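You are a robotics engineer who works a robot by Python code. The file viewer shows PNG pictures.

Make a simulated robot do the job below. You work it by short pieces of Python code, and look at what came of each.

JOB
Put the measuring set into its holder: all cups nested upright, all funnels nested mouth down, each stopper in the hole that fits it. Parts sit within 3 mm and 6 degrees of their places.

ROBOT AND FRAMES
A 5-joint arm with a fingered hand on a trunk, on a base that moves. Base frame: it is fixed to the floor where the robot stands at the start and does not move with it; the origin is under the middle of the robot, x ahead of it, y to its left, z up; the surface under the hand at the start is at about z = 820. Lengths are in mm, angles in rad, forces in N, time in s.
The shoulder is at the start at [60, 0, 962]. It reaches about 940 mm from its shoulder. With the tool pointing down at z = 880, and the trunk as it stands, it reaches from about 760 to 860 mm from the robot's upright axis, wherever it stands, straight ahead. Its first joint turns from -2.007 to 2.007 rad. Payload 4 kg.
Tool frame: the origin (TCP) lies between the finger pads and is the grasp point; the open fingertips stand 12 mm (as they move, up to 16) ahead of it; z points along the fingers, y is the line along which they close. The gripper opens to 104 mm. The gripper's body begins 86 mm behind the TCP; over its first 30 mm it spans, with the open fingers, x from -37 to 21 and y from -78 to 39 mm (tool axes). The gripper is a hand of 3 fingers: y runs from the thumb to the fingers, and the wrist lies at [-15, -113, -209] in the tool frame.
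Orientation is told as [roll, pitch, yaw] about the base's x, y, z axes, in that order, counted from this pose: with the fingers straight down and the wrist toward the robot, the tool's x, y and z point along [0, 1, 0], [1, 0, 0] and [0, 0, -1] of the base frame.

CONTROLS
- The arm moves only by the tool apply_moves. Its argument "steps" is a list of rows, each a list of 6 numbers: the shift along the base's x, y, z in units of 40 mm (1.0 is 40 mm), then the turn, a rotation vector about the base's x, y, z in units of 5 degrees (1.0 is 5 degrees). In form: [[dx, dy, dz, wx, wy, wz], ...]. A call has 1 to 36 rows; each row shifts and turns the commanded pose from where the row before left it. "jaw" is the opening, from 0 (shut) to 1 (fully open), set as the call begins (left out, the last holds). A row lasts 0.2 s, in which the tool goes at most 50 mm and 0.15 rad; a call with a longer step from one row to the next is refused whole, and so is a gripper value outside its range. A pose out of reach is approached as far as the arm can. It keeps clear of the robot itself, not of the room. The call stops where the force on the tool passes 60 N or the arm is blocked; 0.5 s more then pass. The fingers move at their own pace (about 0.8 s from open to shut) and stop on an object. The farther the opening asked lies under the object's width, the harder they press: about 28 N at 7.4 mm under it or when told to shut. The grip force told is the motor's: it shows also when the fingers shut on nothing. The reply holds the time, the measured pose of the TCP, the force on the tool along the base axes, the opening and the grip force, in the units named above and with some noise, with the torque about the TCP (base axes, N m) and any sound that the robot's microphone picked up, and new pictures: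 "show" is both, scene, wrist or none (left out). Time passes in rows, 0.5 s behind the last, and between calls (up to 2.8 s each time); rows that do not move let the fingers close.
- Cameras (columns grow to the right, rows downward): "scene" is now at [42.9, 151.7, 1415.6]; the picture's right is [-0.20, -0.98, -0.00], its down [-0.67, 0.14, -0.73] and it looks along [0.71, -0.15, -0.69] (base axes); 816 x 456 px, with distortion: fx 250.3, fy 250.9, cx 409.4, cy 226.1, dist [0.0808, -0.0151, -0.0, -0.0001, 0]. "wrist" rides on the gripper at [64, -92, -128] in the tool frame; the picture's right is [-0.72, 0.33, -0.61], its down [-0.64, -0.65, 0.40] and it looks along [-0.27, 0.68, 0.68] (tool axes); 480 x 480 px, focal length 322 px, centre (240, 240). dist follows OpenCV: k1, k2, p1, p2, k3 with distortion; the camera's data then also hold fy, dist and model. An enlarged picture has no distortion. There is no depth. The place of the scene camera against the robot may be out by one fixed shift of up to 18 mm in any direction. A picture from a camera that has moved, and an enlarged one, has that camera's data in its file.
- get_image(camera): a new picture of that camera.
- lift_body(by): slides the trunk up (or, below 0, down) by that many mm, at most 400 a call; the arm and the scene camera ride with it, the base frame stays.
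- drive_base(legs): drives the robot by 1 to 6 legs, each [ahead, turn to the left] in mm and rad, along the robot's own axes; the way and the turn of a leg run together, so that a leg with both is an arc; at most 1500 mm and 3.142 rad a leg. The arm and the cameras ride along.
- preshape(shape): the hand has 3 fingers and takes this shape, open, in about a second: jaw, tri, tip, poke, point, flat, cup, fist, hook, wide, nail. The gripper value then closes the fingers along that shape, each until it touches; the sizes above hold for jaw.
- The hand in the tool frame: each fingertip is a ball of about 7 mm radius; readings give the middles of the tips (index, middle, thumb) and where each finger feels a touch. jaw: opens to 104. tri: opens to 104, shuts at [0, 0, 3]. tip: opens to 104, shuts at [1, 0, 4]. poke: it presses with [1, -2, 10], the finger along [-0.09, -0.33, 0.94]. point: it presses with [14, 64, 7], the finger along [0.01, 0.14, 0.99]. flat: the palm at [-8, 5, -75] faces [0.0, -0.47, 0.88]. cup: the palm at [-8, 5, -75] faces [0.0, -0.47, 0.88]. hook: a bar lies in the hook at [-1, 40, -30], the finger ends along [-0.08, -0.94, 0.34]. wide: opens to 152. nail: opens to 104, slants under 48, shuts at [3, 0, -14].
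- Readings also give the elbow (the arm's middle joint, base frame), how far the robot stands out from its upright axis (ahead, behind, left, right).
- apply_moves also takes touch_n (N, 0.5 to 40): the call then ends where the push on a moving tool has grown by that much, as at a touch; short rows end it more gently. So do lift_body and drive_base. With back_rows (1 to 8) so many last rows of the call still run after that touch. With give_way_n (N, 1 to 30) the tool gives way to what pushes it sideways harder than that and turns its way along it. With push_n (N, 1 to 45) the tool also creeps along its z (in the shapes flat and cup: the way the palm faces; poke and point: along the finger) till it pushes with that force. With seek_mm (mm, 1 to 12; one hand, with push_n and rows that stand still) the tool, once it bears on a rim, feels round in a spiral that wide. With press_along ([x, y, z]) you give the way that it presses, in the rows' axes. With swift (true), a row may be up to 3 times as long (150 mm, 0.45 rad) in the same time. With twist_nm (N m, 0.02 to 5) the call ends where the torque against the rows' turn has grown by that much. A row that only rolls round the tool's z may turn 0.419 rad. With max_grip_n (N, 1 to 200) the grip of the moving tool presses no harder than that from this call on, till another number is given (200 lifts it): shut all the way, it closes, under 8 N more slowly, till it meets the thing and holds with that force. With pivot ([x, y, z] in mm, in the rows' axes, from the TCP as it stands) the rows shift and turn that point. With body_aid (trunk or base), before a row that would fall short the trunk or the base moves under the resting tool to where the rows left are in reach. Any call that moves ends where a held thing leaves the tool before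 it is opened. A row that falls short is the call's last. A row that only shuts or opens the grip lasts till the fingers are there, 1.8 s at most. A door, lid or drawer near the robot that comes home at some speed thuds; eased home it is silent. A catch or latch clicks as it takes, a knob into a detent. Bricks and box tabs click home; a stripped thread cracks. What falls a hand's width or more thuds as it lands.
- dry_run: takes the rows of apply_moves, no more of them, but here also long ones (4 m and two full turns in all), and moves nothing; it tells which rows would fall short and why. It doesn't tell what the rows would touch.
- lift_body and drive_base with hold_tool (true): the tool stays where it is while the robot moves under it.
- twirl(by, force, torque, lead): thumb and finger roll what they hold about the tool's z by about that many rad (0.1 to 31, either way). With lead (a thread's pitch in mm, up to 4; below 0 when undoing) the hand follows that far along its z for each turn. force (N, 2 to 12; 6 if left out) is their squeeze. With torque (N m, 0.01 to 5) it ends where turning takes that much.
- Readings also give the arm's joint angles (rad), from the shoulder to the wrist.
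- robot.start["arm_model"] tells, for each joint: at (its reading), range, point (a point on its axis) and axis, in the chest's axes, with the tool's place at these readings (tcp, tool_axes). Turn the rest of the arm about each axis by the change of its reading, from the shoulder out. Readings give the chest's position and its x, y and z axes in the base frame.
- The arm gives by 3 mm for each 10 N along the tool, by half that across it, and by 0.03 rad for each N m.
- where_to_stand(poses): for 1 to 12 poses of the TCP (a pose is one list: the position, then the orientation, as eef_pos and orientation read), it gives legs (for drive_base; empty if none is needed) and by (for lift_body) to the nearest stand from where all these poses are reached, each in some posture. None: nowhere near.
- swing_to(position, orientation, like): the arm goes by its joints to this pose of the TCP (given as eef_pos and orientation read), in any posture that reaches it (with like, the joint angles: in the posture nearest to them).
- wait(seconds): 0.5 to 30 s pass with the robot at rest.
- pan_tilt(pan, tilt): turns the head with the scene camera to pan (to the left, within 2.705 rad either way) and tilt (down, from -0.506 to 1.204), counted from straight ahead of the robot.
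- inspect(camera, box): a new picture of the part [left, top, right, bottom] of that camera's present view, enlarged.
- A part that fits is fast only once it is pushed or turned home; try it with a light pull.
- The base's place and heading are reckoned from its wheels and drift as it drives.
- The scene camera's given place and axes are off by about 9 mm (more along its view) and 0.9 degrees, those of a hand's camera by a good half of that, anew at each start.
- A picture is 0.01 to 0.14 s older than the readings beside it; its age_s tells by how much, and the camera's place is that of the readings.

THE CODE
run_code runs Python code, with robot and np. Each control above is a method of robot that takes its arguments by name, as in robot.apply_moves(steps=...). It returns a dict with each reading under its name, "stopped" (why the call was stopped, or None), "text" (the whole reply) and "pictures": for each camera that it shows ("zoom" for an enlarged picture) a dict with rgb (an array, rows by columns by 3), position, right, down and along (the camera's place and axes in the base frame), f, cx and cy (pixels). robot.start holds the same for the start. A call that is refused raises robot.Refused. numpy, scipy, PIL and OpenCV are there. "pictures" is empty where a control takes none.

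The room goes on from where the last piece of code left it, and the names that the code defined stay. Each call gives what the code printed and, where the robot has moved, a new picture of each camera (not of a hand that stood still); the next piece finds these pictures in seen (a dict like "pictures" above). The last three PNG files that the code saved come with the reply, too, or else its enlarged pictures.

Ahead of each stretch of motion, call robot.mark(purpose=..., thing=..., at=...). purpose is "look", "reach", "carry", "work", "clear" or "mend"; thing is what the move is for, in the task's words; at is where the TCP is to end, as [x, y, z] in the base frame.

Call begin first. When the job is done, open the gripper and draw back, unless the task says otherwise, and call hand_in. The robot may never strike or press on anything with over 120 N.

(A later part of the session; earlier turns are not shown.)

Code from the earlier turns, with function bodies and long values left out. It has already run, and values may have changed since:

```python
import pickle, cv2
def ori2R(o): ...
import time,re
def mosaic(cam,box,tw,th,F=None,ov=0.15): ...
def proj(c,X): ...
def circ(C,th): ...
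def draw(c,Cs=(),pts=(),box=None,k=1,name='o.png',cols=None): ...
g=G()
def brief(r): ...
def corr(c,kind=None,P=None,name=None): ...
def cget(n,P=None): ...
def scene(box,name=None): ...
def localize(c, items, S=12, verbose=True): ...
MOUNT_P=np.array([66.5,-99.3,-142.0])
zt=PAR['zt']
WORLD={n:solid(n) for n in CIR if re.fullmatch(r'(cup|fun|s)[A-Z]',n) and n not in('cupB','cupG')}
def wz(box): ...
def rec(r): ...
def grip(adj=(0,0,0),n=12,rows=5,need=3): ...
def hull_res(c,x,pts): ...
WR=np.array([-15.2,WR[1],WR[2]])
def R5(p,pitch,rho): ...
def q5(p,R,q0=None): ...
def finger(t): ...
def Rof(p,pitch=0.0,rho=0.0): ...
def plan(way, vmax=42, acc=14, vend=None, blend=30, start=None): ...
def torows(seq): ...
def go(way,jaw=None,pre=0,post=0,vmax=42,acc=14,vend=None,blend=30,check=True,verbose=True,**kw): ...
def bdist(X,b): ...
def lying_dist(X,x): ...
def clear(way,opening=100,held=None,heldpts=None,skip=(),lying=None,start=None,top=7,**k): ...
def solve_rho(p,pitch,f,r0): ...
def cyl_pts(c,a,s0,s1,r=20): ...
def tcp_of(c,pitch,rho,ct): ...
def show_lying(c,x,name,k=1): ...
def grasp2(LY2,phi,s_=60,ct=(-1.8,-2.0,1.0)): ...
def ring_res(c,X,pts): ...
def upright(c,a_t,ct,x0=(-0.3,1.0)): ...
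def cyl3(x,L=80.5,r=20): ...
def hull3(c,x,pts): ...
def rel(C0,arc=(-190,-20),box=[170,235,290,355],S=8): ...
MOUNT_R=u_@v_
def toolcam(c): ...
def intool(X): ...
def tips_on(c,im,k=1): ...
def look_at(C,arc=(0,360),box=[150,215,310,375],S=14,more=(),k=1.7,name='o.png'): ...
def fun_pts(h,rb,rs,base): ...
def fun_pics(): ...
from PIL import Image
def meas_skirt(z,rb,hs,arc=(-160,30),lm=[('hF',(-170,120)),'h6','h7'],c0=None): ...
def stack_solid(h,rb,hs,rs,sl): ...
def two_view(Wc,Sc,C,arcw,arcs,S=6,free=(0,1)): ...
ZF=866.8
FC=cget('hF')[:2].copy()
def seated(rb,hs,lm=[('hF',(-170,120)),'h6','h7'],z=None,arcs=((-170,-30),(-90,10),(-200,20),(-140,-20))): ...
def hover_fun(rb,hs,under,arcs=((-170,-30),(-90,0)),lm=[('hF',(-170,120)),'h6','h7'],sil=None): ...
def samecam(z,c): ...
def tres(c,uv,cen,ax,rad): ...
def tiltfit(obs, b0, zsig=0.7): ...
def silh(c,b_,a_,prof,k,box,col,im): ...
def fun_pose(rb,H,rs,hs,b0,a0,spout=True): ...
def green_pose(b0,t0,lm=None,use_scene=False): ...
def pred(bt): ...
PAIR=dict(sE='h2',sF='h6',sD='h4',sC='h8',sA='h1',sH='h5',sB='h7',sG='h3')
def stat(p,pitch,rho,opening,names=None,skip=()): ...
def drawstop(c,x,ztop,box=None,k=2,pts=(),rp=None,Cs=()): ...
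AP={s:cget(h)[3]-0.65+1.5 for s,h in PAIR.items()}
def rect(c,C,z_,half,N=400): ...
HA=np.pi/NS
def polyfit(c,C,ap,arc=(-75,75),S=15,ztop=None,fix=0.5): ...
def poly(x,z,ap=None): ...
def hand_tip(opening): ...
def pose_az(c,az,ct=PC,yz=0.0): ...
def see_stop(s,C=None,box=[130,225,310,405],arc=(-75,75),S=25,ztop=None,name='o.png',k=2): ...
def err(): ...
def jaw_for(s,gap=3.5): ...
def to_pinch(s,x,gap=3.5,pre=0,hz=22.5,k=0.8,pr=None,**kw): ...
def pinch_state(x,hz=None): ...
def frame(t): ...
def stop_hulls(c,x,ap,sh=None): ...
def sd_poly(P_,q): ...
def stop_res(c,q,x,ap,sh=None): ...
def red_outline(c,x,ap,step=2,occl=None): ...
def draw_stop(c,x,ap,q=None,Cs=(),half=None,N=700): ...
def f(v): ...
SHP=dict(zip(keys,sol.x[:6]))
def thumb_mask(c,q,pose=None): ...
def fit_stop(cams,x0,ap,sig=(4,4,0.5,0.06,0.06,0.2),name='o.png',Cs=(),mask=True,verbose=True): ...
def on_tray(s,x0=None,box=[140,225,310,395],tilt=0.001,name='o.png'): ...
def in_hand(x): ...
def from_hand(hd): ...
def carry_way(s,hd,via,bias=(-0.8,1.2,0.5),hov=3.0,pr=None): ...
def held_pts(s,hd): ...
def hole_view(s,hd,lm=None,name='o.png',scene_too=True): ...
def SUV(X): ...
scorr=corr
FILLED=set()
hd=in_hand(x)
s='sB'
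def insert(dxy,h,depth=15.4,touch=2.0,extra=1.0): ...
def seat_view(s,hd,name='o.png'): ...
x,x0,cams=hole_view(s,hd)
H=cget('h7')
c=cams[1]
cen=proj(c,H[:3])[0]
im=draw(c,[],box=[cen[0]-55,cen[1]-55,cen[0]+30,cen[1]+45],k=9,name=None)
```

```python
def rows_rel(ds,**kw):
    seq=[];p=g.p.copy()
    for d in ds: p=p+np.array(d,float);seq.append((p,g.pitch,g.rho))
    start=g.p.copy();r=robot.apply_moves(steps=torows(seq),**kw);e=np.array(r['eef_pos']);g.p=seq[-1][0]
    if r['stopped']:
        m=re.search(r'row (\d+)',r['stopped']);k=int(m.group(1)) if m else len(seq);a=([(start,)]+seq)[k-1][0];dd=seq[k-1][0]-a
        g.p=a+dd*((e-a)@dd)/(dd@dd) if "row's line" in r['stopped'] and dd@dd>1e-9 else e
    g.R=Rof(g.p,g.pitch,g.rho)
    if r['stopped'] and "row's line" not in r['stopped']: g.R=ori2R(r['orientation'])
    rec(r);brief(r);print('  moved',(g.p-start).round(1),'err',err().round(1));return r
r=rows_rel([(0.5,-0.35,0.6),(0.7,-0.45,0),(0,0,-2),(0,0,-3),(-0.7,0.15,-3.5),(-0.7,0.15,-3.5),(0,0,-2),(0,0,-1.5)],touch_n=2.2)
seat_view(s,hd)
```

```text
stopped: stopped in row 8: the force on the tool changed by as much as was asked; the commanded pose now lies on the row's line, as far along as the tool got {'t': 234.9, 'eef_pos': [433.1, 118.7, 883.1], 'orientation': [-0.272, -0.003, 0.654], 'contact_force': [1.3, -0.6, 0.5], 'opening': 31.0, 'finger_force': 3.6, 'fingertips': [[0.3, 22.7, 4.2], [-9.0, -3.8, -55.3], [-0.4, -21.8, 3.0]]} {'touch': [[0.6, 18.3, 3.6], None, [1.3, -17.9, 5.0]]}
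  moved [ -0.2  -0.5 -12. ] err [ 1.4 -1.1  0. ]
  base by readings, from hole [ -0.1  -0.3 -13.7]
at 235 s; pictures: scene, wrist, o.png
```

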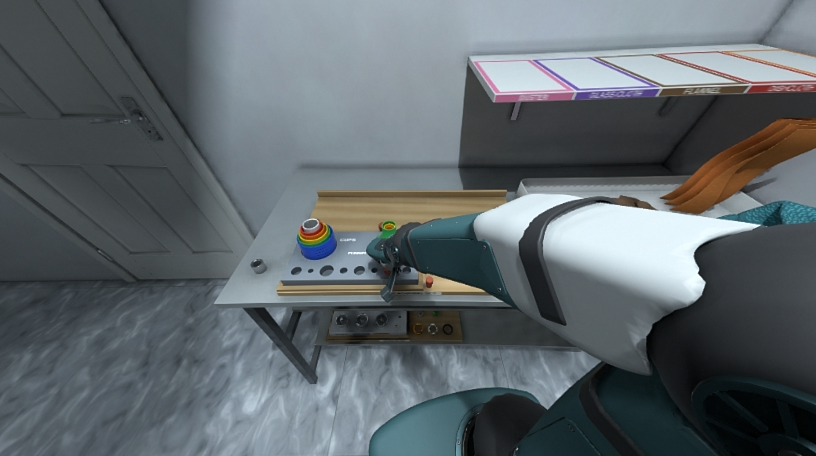

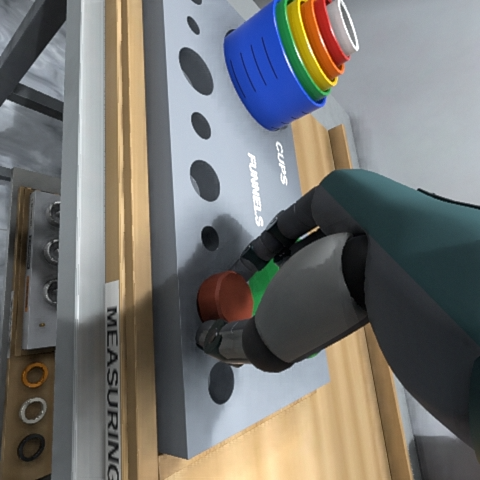

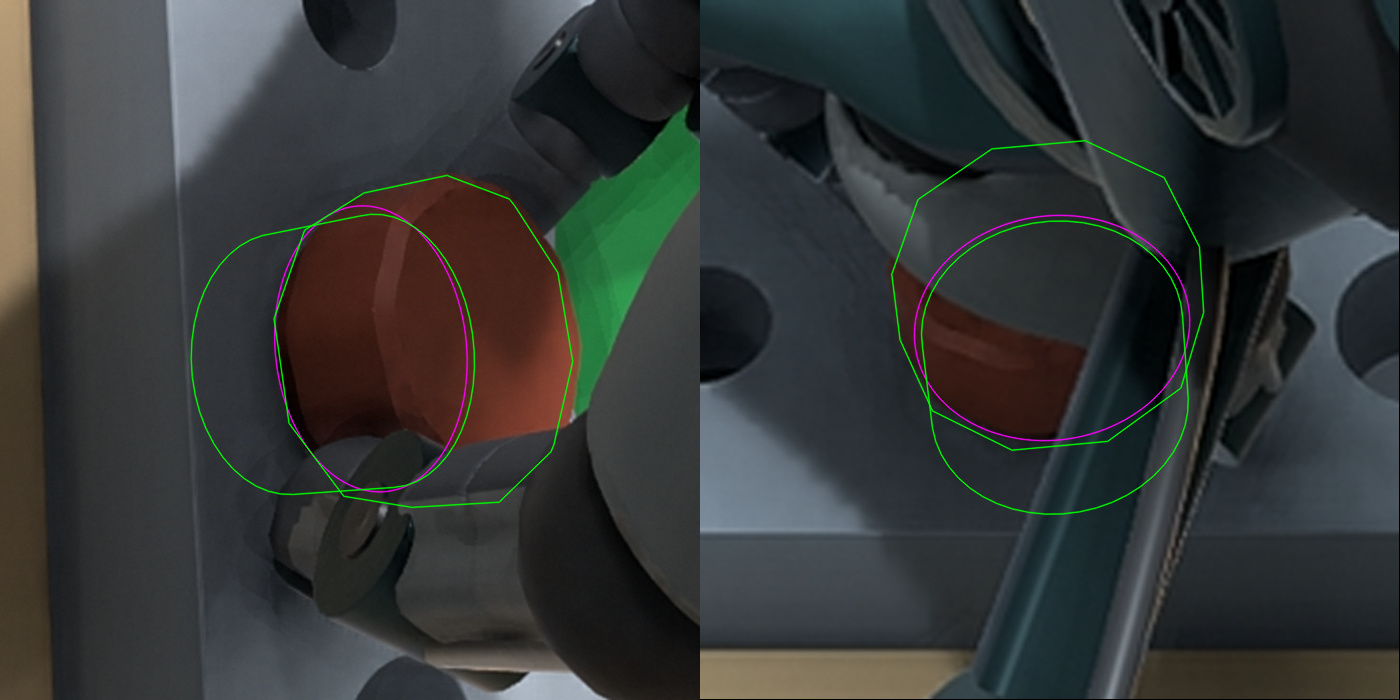

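```python
zt_=wz([170,290,290,410]);cT=dict(zt_);cT.update(position=MOUNT_P,right=MOUNT_R[:,0],down=MOUNT_R[:,1],along=MOUNT_R[:,2])
def rectx(c,x_,y0,y1,z0,z1,k=12):
    ys=np.arange(y0,y1,1/k);zs_=np.arange(z0,z1,1/k);Y,Z_=np.meshgrid(ys,zs_);uv=proj(c,np.c_[np.full(Y.size,x_),Y.ravel(),Z_.ravel()]).astype(np.float32)
    im=cv2.remap(c['rgb'],uv[:,0].reshape(Y.shape),uv[:,1].reshape(Y.shape),cv2.INTER_CUBIC);im=(255*(im/255.)**0.55).astype(np.uint8)
    for y in range(int(y0),int(y1),10): cv2.line(im,(int((y-y0)*k),0),(int((y-y0)*k),im.shape[0]),(255,255,0),1);cv2.putText(im,str(y),(int((y-y0)*k)+2,14),0,0.5,(255,255,0),1)
    for z_ in range(int(z0),int(z1),10): cv2.line(im,(0,int((z_-z0)*k)),(im.shape[1],int((z_-z0)*k)),(255,255,0),1);cv2.putText(im,str(z_),(2,int((z_-z0)*k)+14),0,0.5,(255,255,0),1)
    return im
Image.fromarray(rectx(cT,8.5,-70,0,-50,20)).save('o.png')
im=draw(cT,k=2,name=None);im=(255*(im/255.)**0.55).astype(np.uint8)
T=np.array(g.log[-1]['fingertips'][2])
for X,rr in((T,7),(T,9)):
    uv=(proj(cT,X)[0]+0.5)*2-0.5;cv2.circle(im,tuple(int(v) for v in uv),int(2*rr*cT['f']/((X-MOUNT_P)@cT['along'])),(0,255,255),1)
Image.fromarray(im).save('o2.png')
```

```text
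at 235 s; pictures: o.png, o2.png
```

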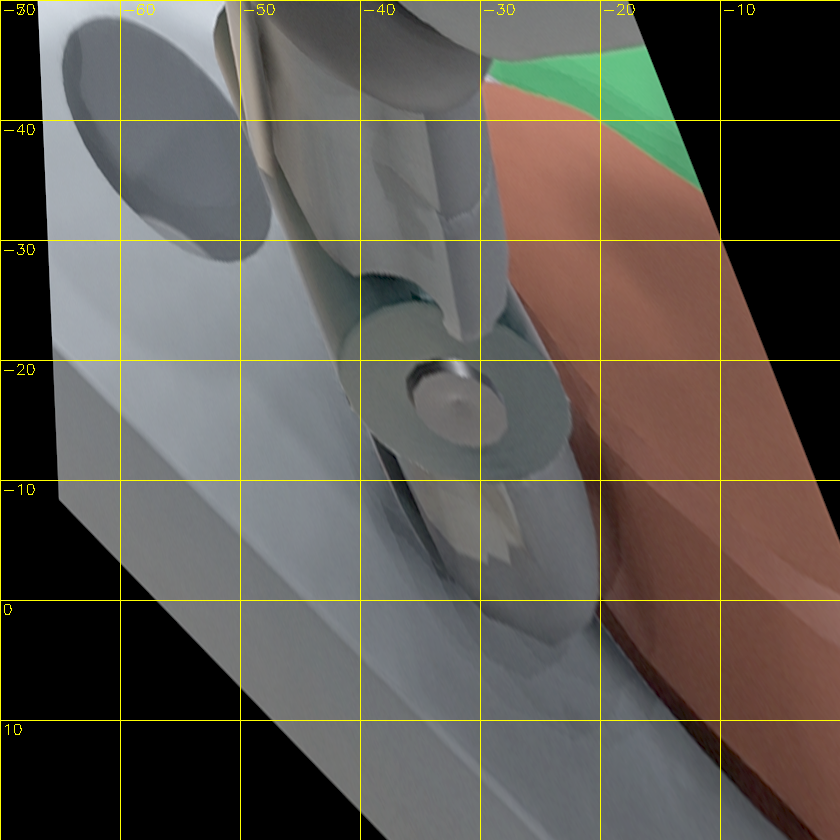

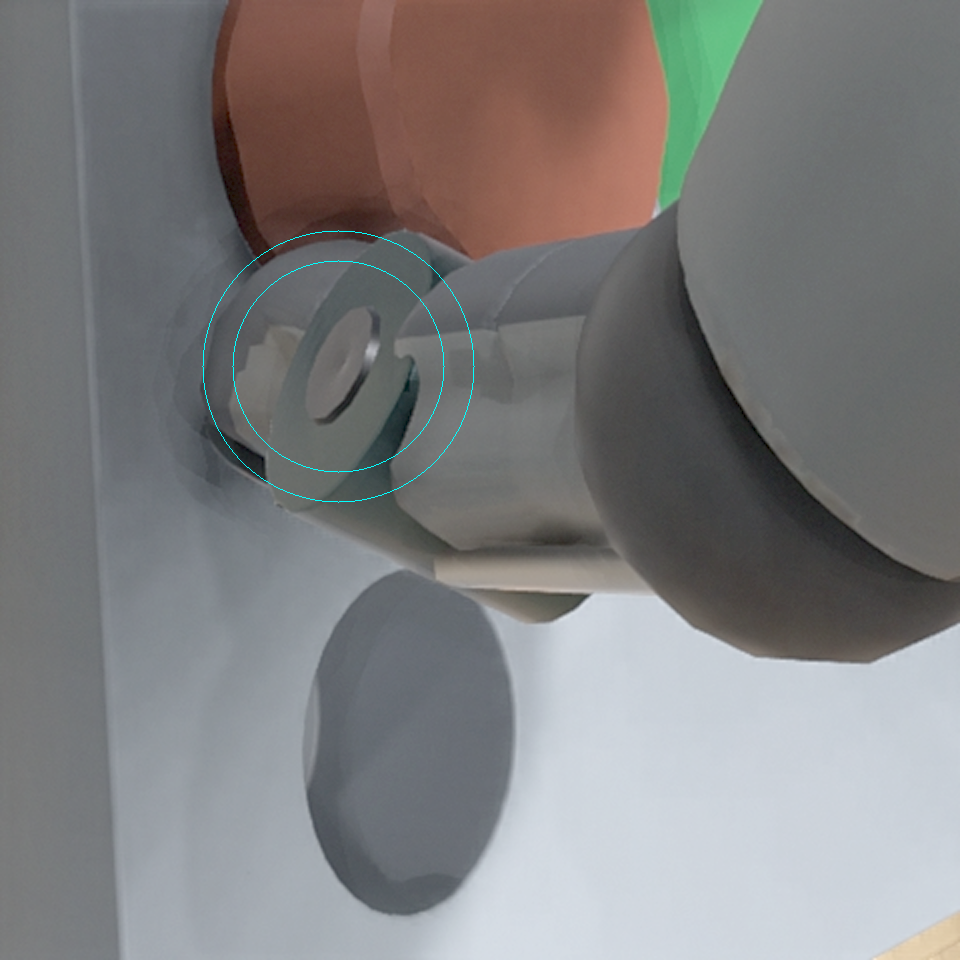

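```python
def hand_tip(opening):
    t=opening/2+5.5;S=[(np.r_[0,p],r+(0.9 if i==0 else 0),'tip' if i==0 else 'finger') for i,(p,r) in enumerate(finger(t-0.5))]
    S+=[(np.array(p,float),r,'middle') for p,r in(((-11,30,-58),9.5),((-11,26,-34.5),9),((-10,13,-35),7.5),((-9,0,-35),7.5),((-9,-4,-48),7))]
    t+=1.3;K=np.array([0,-(t*.75+15),-16]);T=np.array([0,-t,2.7])
    S+=[(T,8.8,'ttip'),(T*.7+K*.3,8.9,'ttip'),(T*.4+K*.6,9,'thumb'),(K,9.5,'thumb'),(np.array([0,-(t*.45+28),-42]),12,'thumb'),(np.array([0,-50,-72]),17,'thumb')]
    S+=[(np.array([-8,y,-112]),28,'body') for y in(-49,-20,10)]+[(np.array([-15,-71,-153]),50,'flange'),(WR,50,'wrist'),(np.array([72,-104,-148]),25,'cam'),(np.array([40,-95,-150]),16,'cam')]
    return np.array([s[0] for s in S]),np.array([s[1] for s in S]),[s[2] for s in S]
hand=hand_tip
FILLED.add('h7');WORLD['pB']=dict(xy=cget('h7')[:2],prof=[(865,17.3),(884.2,17.3)])
w=robot.get_image(camera='wrist')['pictures']['wrist'];cW=dict(w);cW.update(position=MOUNT_P,right=MOUNT_R[:,0],down=MOUNT_R[:,1],along=MOUNT_R[:,2])
C=cget('sC');ims=[]
for az,yz in((34.4,0),(34.4,-0.06),(-1.6,-0.06),(42,-0.06)):
    p,pi_,rh=pose_az(np.r_[C[:2],zt+23],az,yz=yz);R=Rof(p,pi_,rh);print(az,yz,round(pi_,3),round(rh,3),stat(p,pi_,rh,2*AP['sC']+7,skip=('sC','tray','strip')))
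    im=cv2.resize(w['rgb'],None,fx=1.25,fy=1.25);th=np.linspace(0,6.283,60)
    for h,rd in((85.6,18.5),(72,18.5),(59.6,18.5),(40,32),(19.2,46.1)):
        X=(np.c_[FC[0]+rd*np.cos(th),FC[1]+rd*np.sin(th),np.full(60,ZF+h)]-p)@R
        if h>80: print('   rim nearest',X[X[:,1].argmax()].round(0))
        ok=(X-MOUNT_P)@cW['along']>10;cv2.polylines(im,[(proj(cW,X[ok])*1.25).astype(np.int32)],False,(255,0,0),1,cv2.LINE_AA)
    cv2.putText(im,f'{az} {yz}',(5,25),0,0.8,(255,255,0),2);ims.append(im)
Image.fromarray(np.vstack([np.hstack(ims[:2]),np.hstack(ims[2:])])).save('o.png')
```

```text
34.4 0 -0.06 -0.488 {'thumb/holder': 1.2, 'body/stack': 4.5, 'cam/pB': 80.6}
   rim nearest [ 16. -67. -94.]
34.4 -0.06 0.005 -0.487 {'thumb/holder': 2.7, 'thumb/stack': 10.2, 'cam/pB': 90.7}
   rim nearest [ 19. -72. -90.]
-1.6 -0.06 0.047 0.243 {'ttip/holder': -1.9, 'thumb/stack': 9.7, 'thumb/pB': 110.1}
   rim nearest [ -2. -82. -81.]
42 -0.06 -0.043 -0.649 {'thumb/holder': 3.6, 'body/stack': 4.8, 'cam/pB': 74.5}
   rim nearest [ 18. -65. -95.]
at 235 s; pictures: o.png
```

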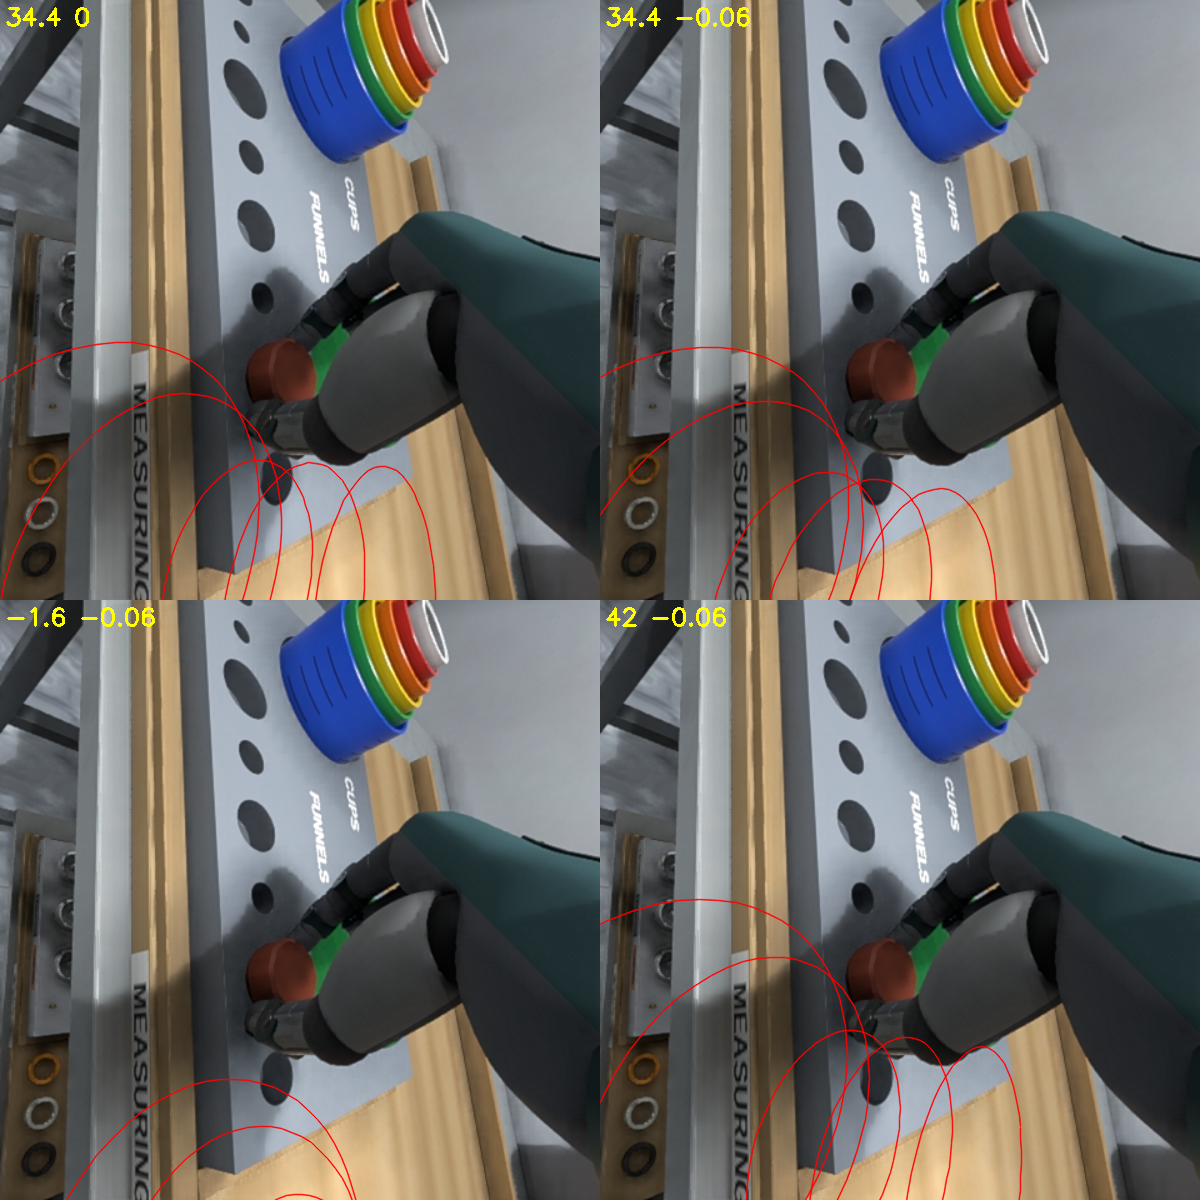

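```python
def hover_pose(s,az,yz=0,hz=23.0,up=19,bias=(-0.8,1.1,0)):
    p,pi_,rh=pose_az(np.r_[cget(s)[:2],zt+hz],az,yz=yz);return p+np.array(bias)+[0,0,up],pi_,rh
def check_placed(names,name='o2.png'):
    ims=[]
    for s_ in names:
        H=cget(PAIR[s_]);uv=SUV(H[:3]);Sc=scorr(scene([uv[0]-67,uv[1]-42,uv[0]+67,uv[1]+32]))
        ims.append(draw_stop(Sc,np.r_[H[:2],H[2]-SHP['hb'],0,0,0],AP[s_],None,[],N=560)*0);im=draw(Sc,[np.r_[H[:2],H[2]+13.3,AP[s_]-0.8],np.r_[H[:3],AP[s_]+0.3]],box=np.r_[proj(Sc,H[:3])[0]-[60,70],proj(Sc,H[:3])[0]+[60,50]],k=5,name=None);ims[-1]=cv2.resize(im,(600,600))
    Image.fromarray(np.hstack(ims)).save(name)
s='sC';ph,pi_,rh=hover_pose(s,35,-0.04)
way=[[*(g.p+[0,0,12]),g.pitch,4,g.rho],[g.p[0]+6,g.p[1],985,g.pitch,30,g.rho],[ph[0],ph[1],985,pi_,34,rh],[*ph,pi_,0,rh]]
d=clear(way,2*AP['sB']+7,skip=('pB',),top=6);assert d>-0.5
robot.mark(purpose='reach',thing='stopper (21 mm)',at=[float(v) for v in ph-[0,0,19]])
r=go(way,jaw=jaw_for('sB',3.5),pre=2,acc=12)
x=on_tray(s);check_placed(['sB'])
```

```text
clearance {'tip/holder': 0.9, 'thumb/stack': 8.2, 'tip/sC': 11.1, 'tip/strip': 21.0, 'tip/tray': 30.0, 'ttip/sF': 63.0} rows 12 joint margin [1.64 0.05 0.09 1.53 2.5 ]
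stopped: None {'t': 238.6, 'eef_pos': [610.9, 118.8, 886.1], 'orientation': [-0.298, 0.037, 0.606], 'contact_force': [0.1, 0.1, -0.8], 'opening': 40.2, 'finger_force': 0.0, 'fingertips': [[0.4, 27.1, 3.7], [-8.8, -4.3, -46.7], [0.6, -28.7, 3.6]]} {}
  rows 14 cmd [608.9 118.8 886.7] [-0.301  0.04   0.613] err [ 2.   0.  -0.6] [ 0.004 -0.001 -0.007]
  stopper base [610.5  117.36 840.15] tilt [-0. -0.] phase 35.3 sd [0.47 0.11 0.44] [0.1 0.1 1.3] n [211]
  off flats -0.6 base in tool [12.6  0.5 44.2]
  tips rel. to stopper (along, left, height): index [28.1  0.2 39.9] thumb [-27.7   0.5  42. ]
at 239 s; pictures: scene, wrist, o.png, o2.png
```

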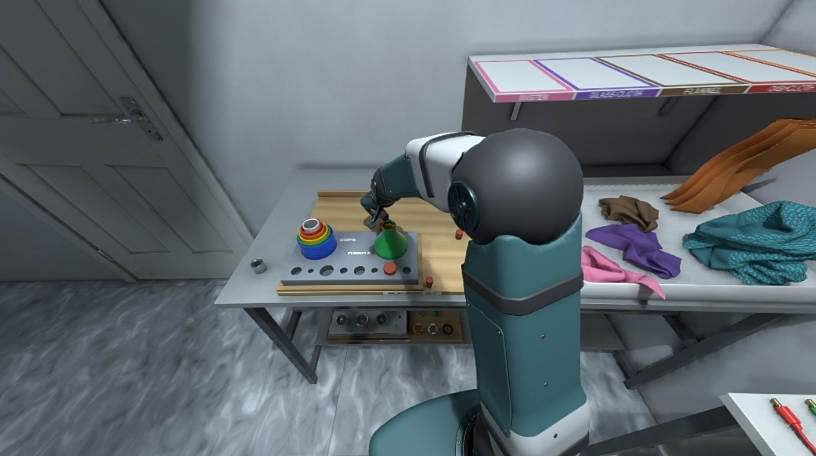

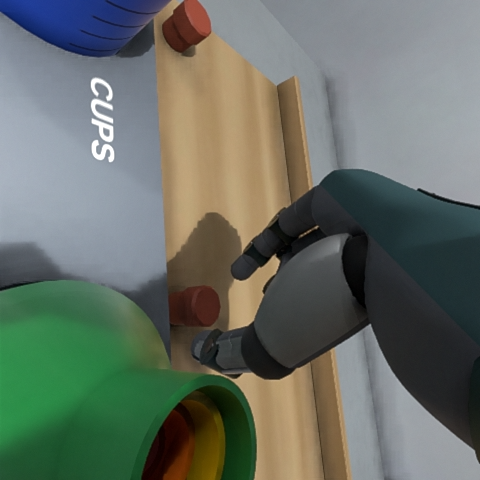

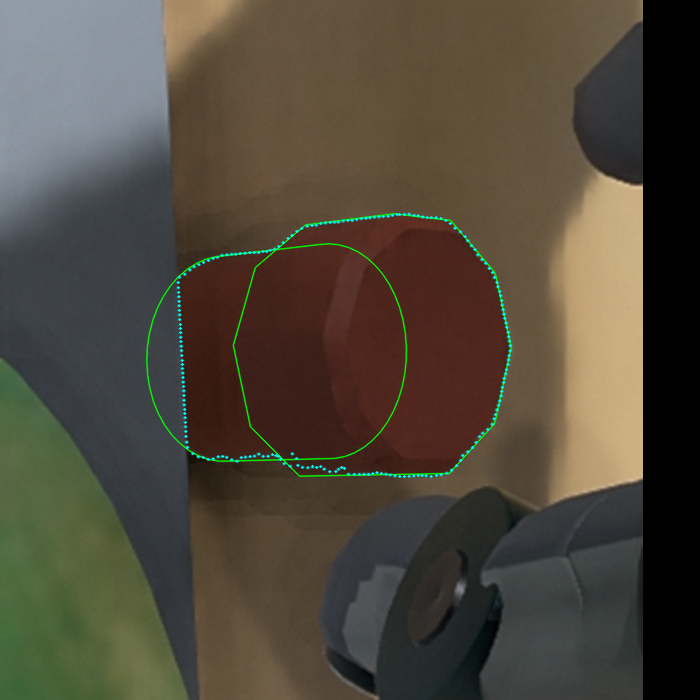

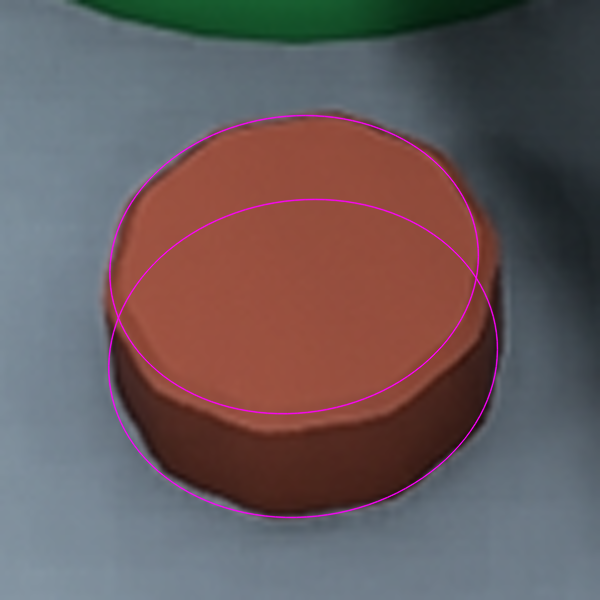

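```python
x[:2]=[609.9,117.35]
r=to_pinch(s,x,gap=2.8,pre=1,hz=22.7,k=0.9)
x=on_tray(s,x)
```

```text
stopped: None {'t': 240.7, 'eef_pos': [609.1, 118.7, 868.4], 'orientation': [-0.298, 0.037, 0.606], 'contact_force': [0.5, 0.0, -0.4], 'opening': 33.0, 'finger_force': 0.2, 'fingertips': [[0.5, 23.0, 3.6], [-8.8, -4.3, -46.7], [0.2, -23.9, 2.7]]} {}
  rows 6 cmd [608.9 118.8 868. ] [-0.301  0.04   0.613] err [ 0.2 -0.1  0.4] [ 0.004 -0.001 -0.007]
  stopper base [609.1  117.33 840.8 ] tilt [-0. -0.] phase 0.1 sd [0.75 0.13 0.59] [0.1 0.1 1.5] n [162]
  off flats -1.4 base in tool [ 7.   0.2 26.7]
  tips rel. to stopper (along, left, height): index [23.6  0.5 22.4] thumb [-23.2   0.5  25.1]
at 241 s; pictures: scene, wrist, o.png
```

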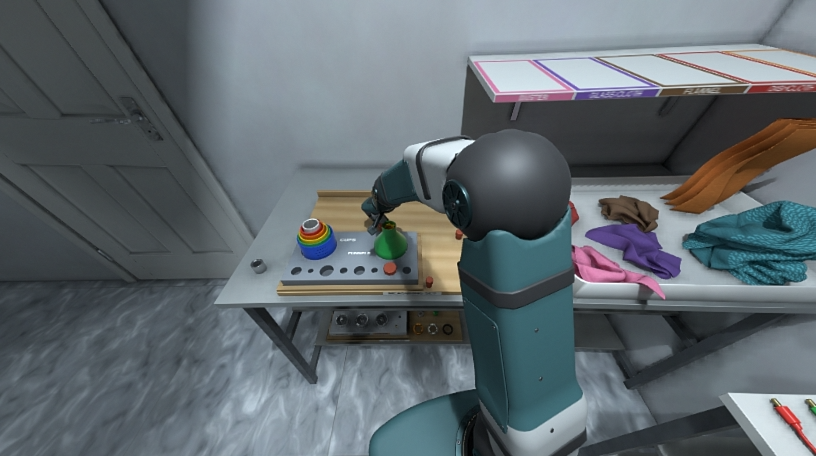

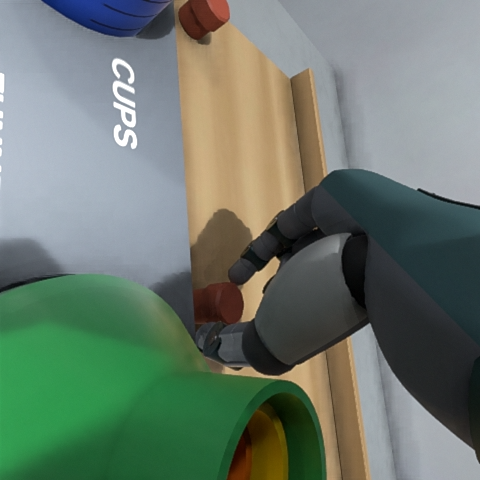

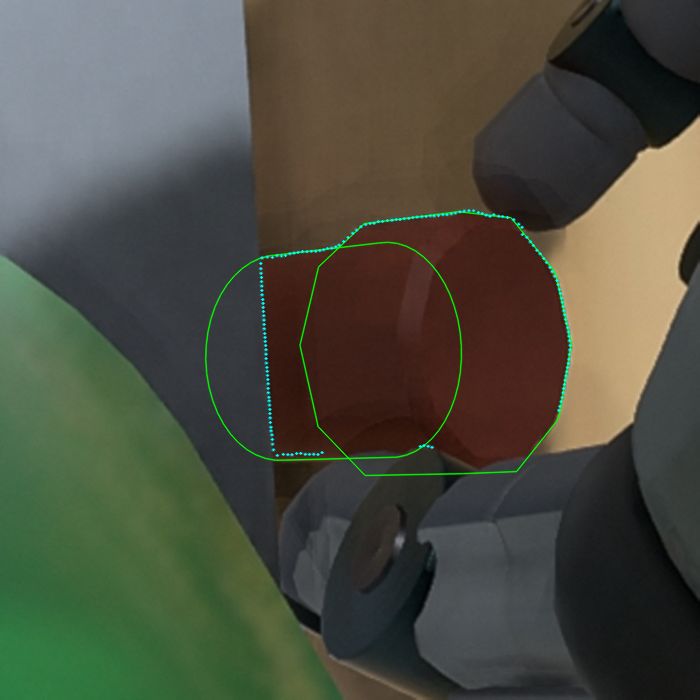

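```python
def lat_dir(): y=g.R[:,1];v=np.array([-y[1],y[0],0]);return v/np.linalg.norm(v)
r=grip(adj=-0.4*lat_dir()+[0,0,-1.7],n=3.5,rows=5,need=2)
x=on_tray(s,x,tilt=0.04)
```

```text
stopped: None {'t': 242.1, 'eef_pos': [610.8, 117.1, 866.7], 'orientation': [-0.3, 0.037, 0.606], 'contact_force': [-0.6, 0.3, -0.2], 'opening': 24.7, 'finger_force': 3.4, 'fingertips': [[0.0, 19.5, 3.8], [-9.1, -4.1, -52.7], [0.0, -17.8, 2.8]]} {'mean force': [-0.05, 0.11, 0.22], 'touch': [[1.7, 13.3, 2.9], None, [-0.5, -10.0, 3.0]]}
  rows 6 cmd [609.1 118.5 866.3] [-0.301  0.04   0.613] err [ 1.7 -1.4  0.4] [ 0.002 -0.002 -0.007]
  stopper base [612.89 116.27 841.18] tilt [-1.1  2. ] phase 2.4 sd [0.83 0.17 0.55] [1.6 0.4 1.5] n [144]
  off flats -3.7 base in tool [ 5.7  2.2 24.9]
  tips rel. to stopper (along, left, height): index [18.1  0.7 20.8] thumb [-19.1   1.   23.1]
at 242 s; pictures: scene, wrist, o.png
```

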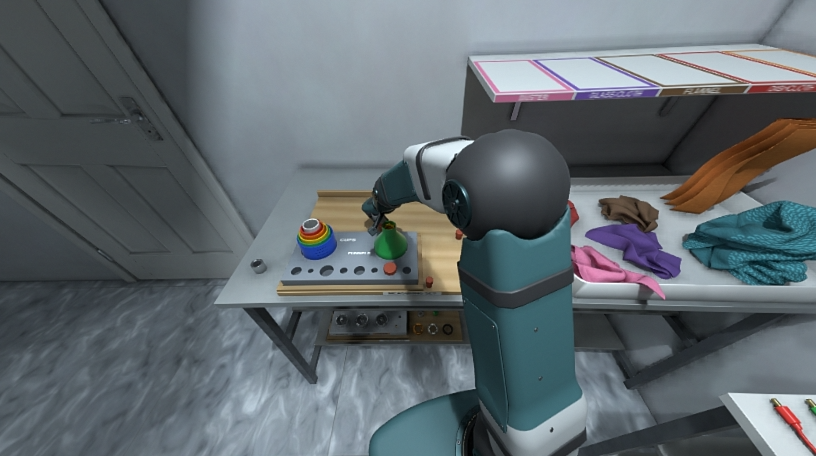

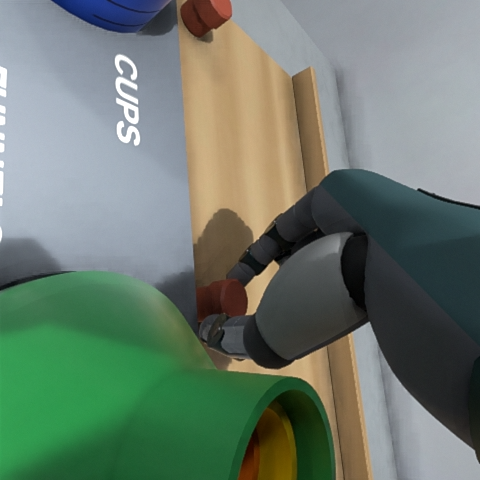

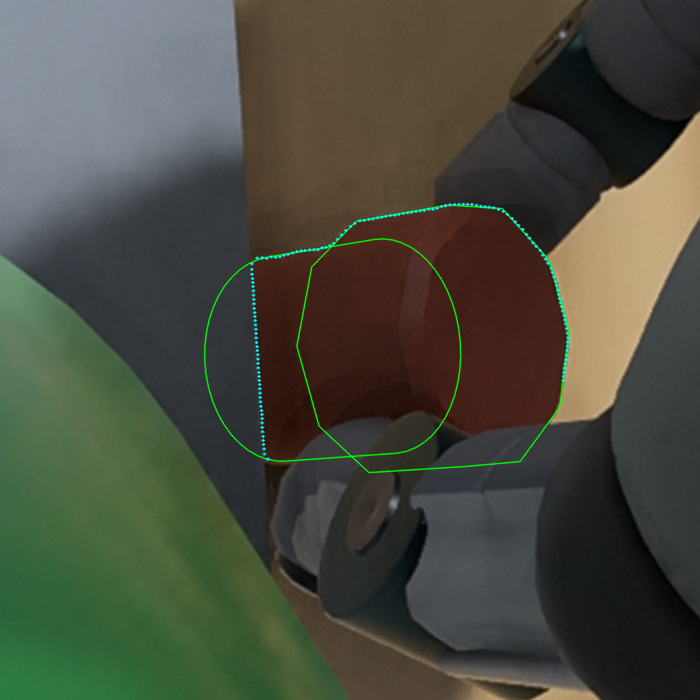

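```python
hd=in_hand(x);WORLD.pop('sC',None)
way=carry_way(s,hd,[(616,114,881,14),(602,28,881,45),(470,14,881,40)],bias=(-0.8,0.8,0.0))
d=clear(way,24,heldpts=held_pts(s,hd),vmax=30,acc=9,top=10,skip=('tray',));assert d>1
robot.mark(purpose='carry',thing='stopper (21 mm)',at=[float(way[-1][0]),float(way[-1][1]),float(way[-1][2]-18)])
r=go(way,vmax=30,acc=9)
x,x0,cams=hole_view(s,hd,lm=['h4','h5','h6'])
```

```text
clearance {'thumb/holder': 2.7, 'held/holder': 2.7, 'ttip/strip': 5.5, 'held/strip': 6.9, 'body/stack': 7.6, 'tip/pB': 10.4, 'held/pB': 12.9, 'held/stack': 28.3, 'ttip/sF': 36.9, 'held/sF': 43.9} rows 15 joint margin [1.73 0.08 0.08 1.68 2.5 ]
stopped: None {'t': 245.5, 'eef_pos': [422.1, 76.9, 898.4], 'orientation': [-0.299, 0.042, 0.609], 'contact_force': [-0.7, 0.4, 0.0], 'opening': 24.7, 'finger_force': 3.9, 'fingertips': [[0.0, 19.5, 3.8], [-9.1, -4.1, -52.7], [0.0, -17.8, 2.8]]} {'touch': [[1.2, 13.3, 3.5], None, [-1.0, -10.8, 3.5]]}
  rows 15 cmd [422.8  78.2 899.3] [-0.301  0.04   0.616] err [-0.7 -1.3 -0.9] [ 0.     0.003 -0.007]
   lm h6 [-0.9 -0.1  0.  -0. ] 120 0.09
   lm h8 [ 2.2 -2.   0.   0.8] 25 0.45
   pose corr [-0.87 -0.12  2.39] [-0.0004  0.      0.0212]
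  predicted [425.02  76.92 870.85] [-0.8  2.1]
  stopper base [426.13  75.64 870.03] tilt [-0.6  1.8] phase 1.5 sd [0.19 0.1  0.39] [1.1 0.4 2.2] n [202, 52]
  hole [425.69  76.5  870.76] offset [ 0.43 -0.85 -0.73]
at 246 s; pictures: scene, wrist, o.png
```

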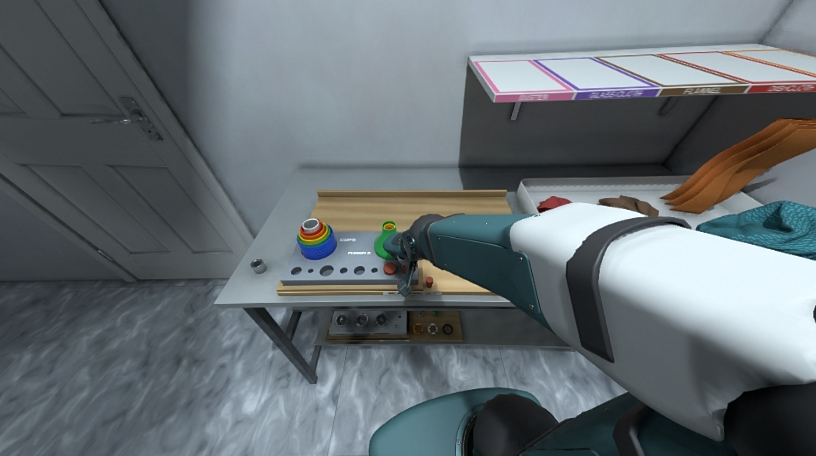

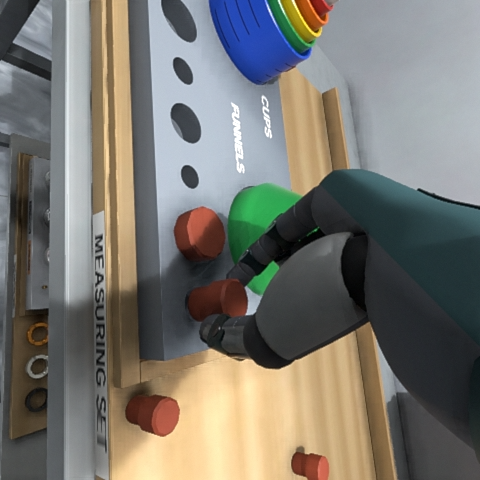

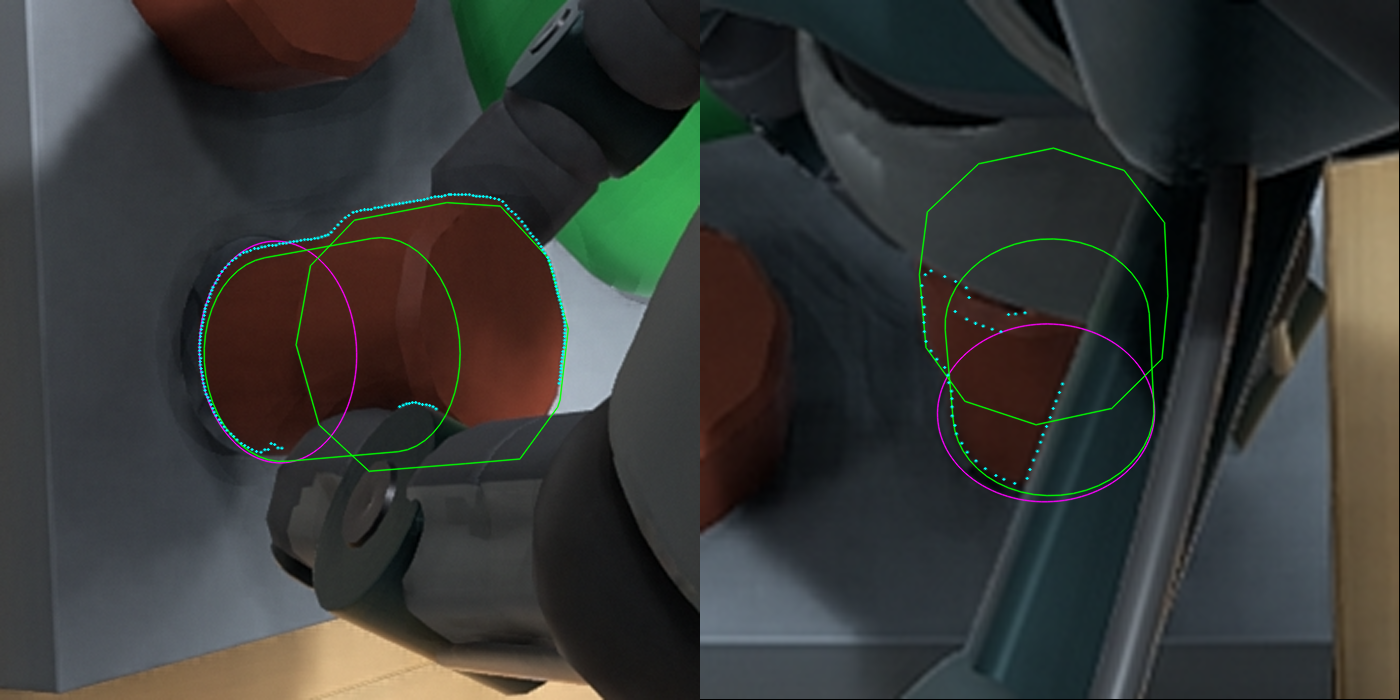

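```python
def hole_view(s,hd,lm=None,name='o.png',scene_too=True,zsig=0.5):
    h=PAIR[s];i=int(h[1]);lm=lm or [f'h{j}' for j in range(1,9) if j!=i and f'h{j}' not in FILLED]
    W=mosaic('wrist',[0,0,290,480],160,160,F=900);c0=corr(W);vis=[]
    for n in lm:
        C=cget(n if isinstance(n,str) else n[0]);uv=proj(c0,circ(C,np.linspace(0,6.28,12)))
        if (C[:3]-c0['position'])@c0['along']>0 and uv.min()>8 and (uv.max(0)<np.array(W['rgb'].shape[1::-1])-8).all() and len(thumb_mask(c0,uv))>9: vis.append(n)
    Wc=localize(W,vis);cz=samecam(wz([160,250,280,370]),Wc);cams=[cz]
    x0=from_hand(hd);ct=toolcam(cz);A=np.c_[ct['right'],ct['down'],ct['along']];B=np.c_[cz['right'],cz['down'],cz['along']];x0[:3]=cz['position']+B@A.T@(x0[:3]-ct['position'])
    H=cget(h);print('  predicted offset',(x0[:3]-H[:3]).round(2),np.degrees(x0[3:5]).round(1))
    x=fit_stop(cams,x0,AP[s],sig=(2,2,zsig,0.05,0.05,0.1),name=None);print('  wrist offset',(x[:3]-H[:3]).round(2))
    def gam(c): d=dict(c);d['rgb']=(255*(c['rgb']/255.)**0.55).astype(np.uint8);return d
    ims=[draw_stop(gam(cz),x,AP[s],None,[H],half=AP[s]+18)]
    if scene_too:
        uv=SUV(H[:3]);Sc=scorr(scene([uv[0]-67,uv[1]-45,uv[0]+67,uv[1]+29]));cams.append(Sc);ims.append(draw_stop(gam(Sc),x,AP[s],None,[H],half=AP[s]+18))
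    Image.fromarray(np.hstack(ims)).save(name);return x,x0,cams
x,x0,cams=hole_view(s,hd)
```

```text
lm h4 [-0.8 -0.2  0.  -0. ] 120 0.14
   lm h5 [-0.9 -0.1  0.  -0. ] 120 0.1
   lm h6 [-0.9 -0.1  0.  -0. ] 120 0.08
   pose corr [ 0.43 -0.13  0.29] [-0.      0.0005 -0.0001]
  predicted offset [-1.08 -0.5   3.  ] [-0.8  2.1]
  stopper base [424.39  75.96 873.78] tilt [0.5 1.9] phase 2.2 sd [0.29 0.1  0.37] [1.2 0.3 1.5] n [214]
  wrist offset [-1.3  -0.53  3.02]
at 246 s; pictures: o.png
```

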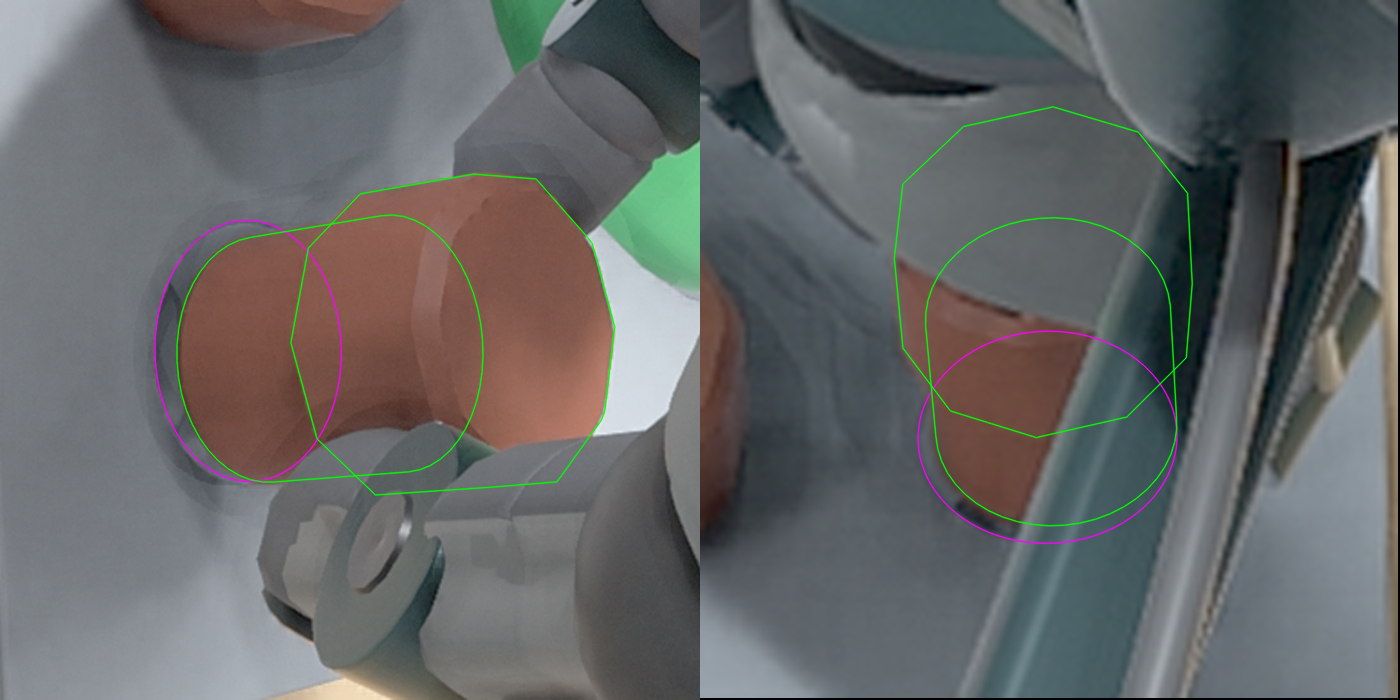

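```python
def insert(dxy,h,depth=15.0,touch=2.0,tilt=(0,0)):
    a=np.array([dxy[0],dxy[1],0.]);t=-np.array([tilt[0],tilt[1],0.])*0.5
    d1=min(0.3*h,1.0);rest=h-d1
    ds=[a*0.6+[0,0,-d1*.4],a*0.4+[0,0,-d1*.6],(0,0,-rest*0.6),(0,0,-rest*0.4-1.2),(0,0,-3.3)]+[t*3.5+[0,0,-3.5]]*2+[(0,0,-(depth-11.5)*.6),(0,0,-(depth-11.5)*.4)]
    z0=g.p[2];r=rows_rel(ds,touch_n=touch);print('  depth',round(z0-g.p[2]-h,1));return r
r=insert((1.15,0.55),3.0,tilt=x[3:5])
seat_view(s,hd)
```

```text
stopped: stopped in row 6: the force on the tool changed by as much as was asked; the commanded pose now lies on the row's line, as far along as the tool got {'t': 247.3, 'eef_pos': [424.4, 76.9, 893.8], 'orientation': [-0.297, 0.04, 0.611], 'contact_force': [1.0, -0.4, 0.0], 'opening': 24.6, 'finger_force': 3.8, 'fingertips': [[1.1, 19.1, 3.5], [-9.1, -4.1, -52.7], [0.0, -17.8, 2.8]]} {'touch': [[1.6, 12.7, 2.9], None, [-1.2, -11.1, 2.5]]}
  moved [ 1.2  0.6 -5.5] err [ 0.4 -1.9  0. ]
  depth 2.5
  base by readings, from hole [ 0.7 -0.4 -2.5]
at 247 s; pictures: scene, wrist, o.png
```

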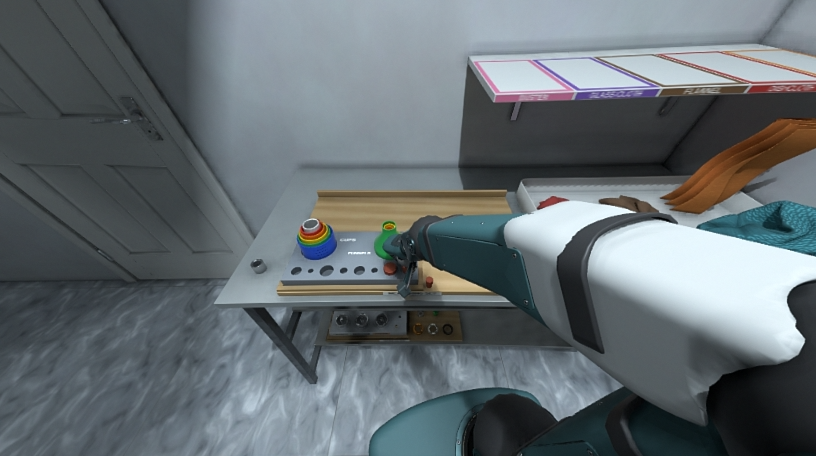

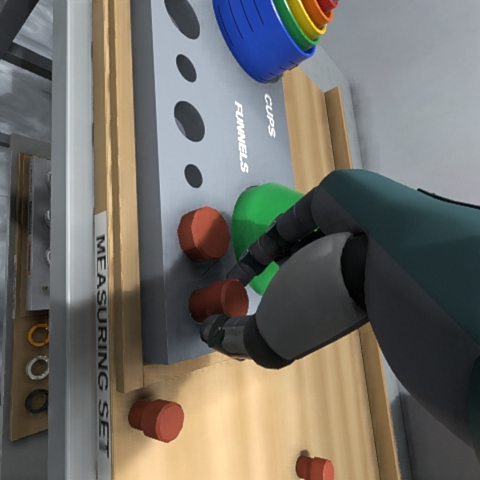

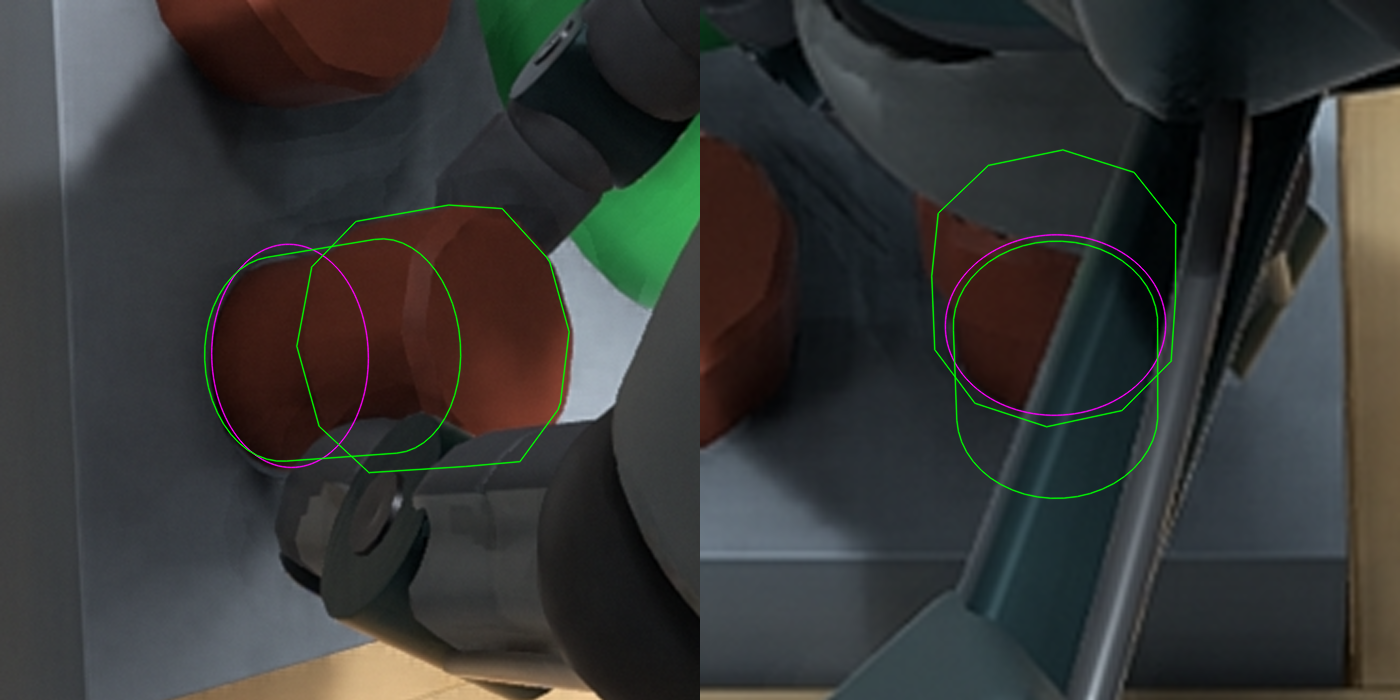

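```python
x,x0,cams=hole_view(s,hd,zsig=1.0)
def closeup(c,H,name='o2.png'):
    cen=proj(c,H[:3])[0];ppm=c['f']/np.linalg.norm(H[:3]-c['position']);m=(H[3]+5)*ppm
    im=draw(c,[],box=[cen[0]-m,cen[1]-m,cen[0]+m,cen[1]+m],k=450/m,name=None);Image.fromarray((255*(im/255.)**0.5).astype(np.uint8)).save(name)
closeup(cams[0],cget(PAIR[s]))
print(g.last['text'][:200])
```

```text
lm h4 [-0.  -1.1  0.  -0. ] 120 0.11
   lm h5 [-0.1 -1.1  0.  -0. ] 120 0.09
   lm h6 [-0.1 -1.1  0.  -0. ] 120 0.08
   pose corr [-0.14 -0.94  0.02] [ 0.0005 -0.0001 -0.0002]
  predicted offset [ 0.94  0.56 -2.28] [-0.8  2. ]
  stopper base [426.45  76.24 868.98] tilt [0.3 3.3] phase 3.3 sd [0.35 0.12 0.49] [1.4 0.3 1.5] n [235]
  wrist offset [ 0.76 -0.25 -1.78]
t: 247.3
eef_pos: [424.4, 76.9, 893.8]
orientation: [-0.297, 0.04, 0.611]
contact_force: [1.0, -0.4, 0.0]
ft_torque: [-0.02, -0.01, 0.02]
opening: 24.6
finger_force: 3.8
shape: tip
fingertips: [[1.1,
at 247 s; pictures: o.png, o2.png
```

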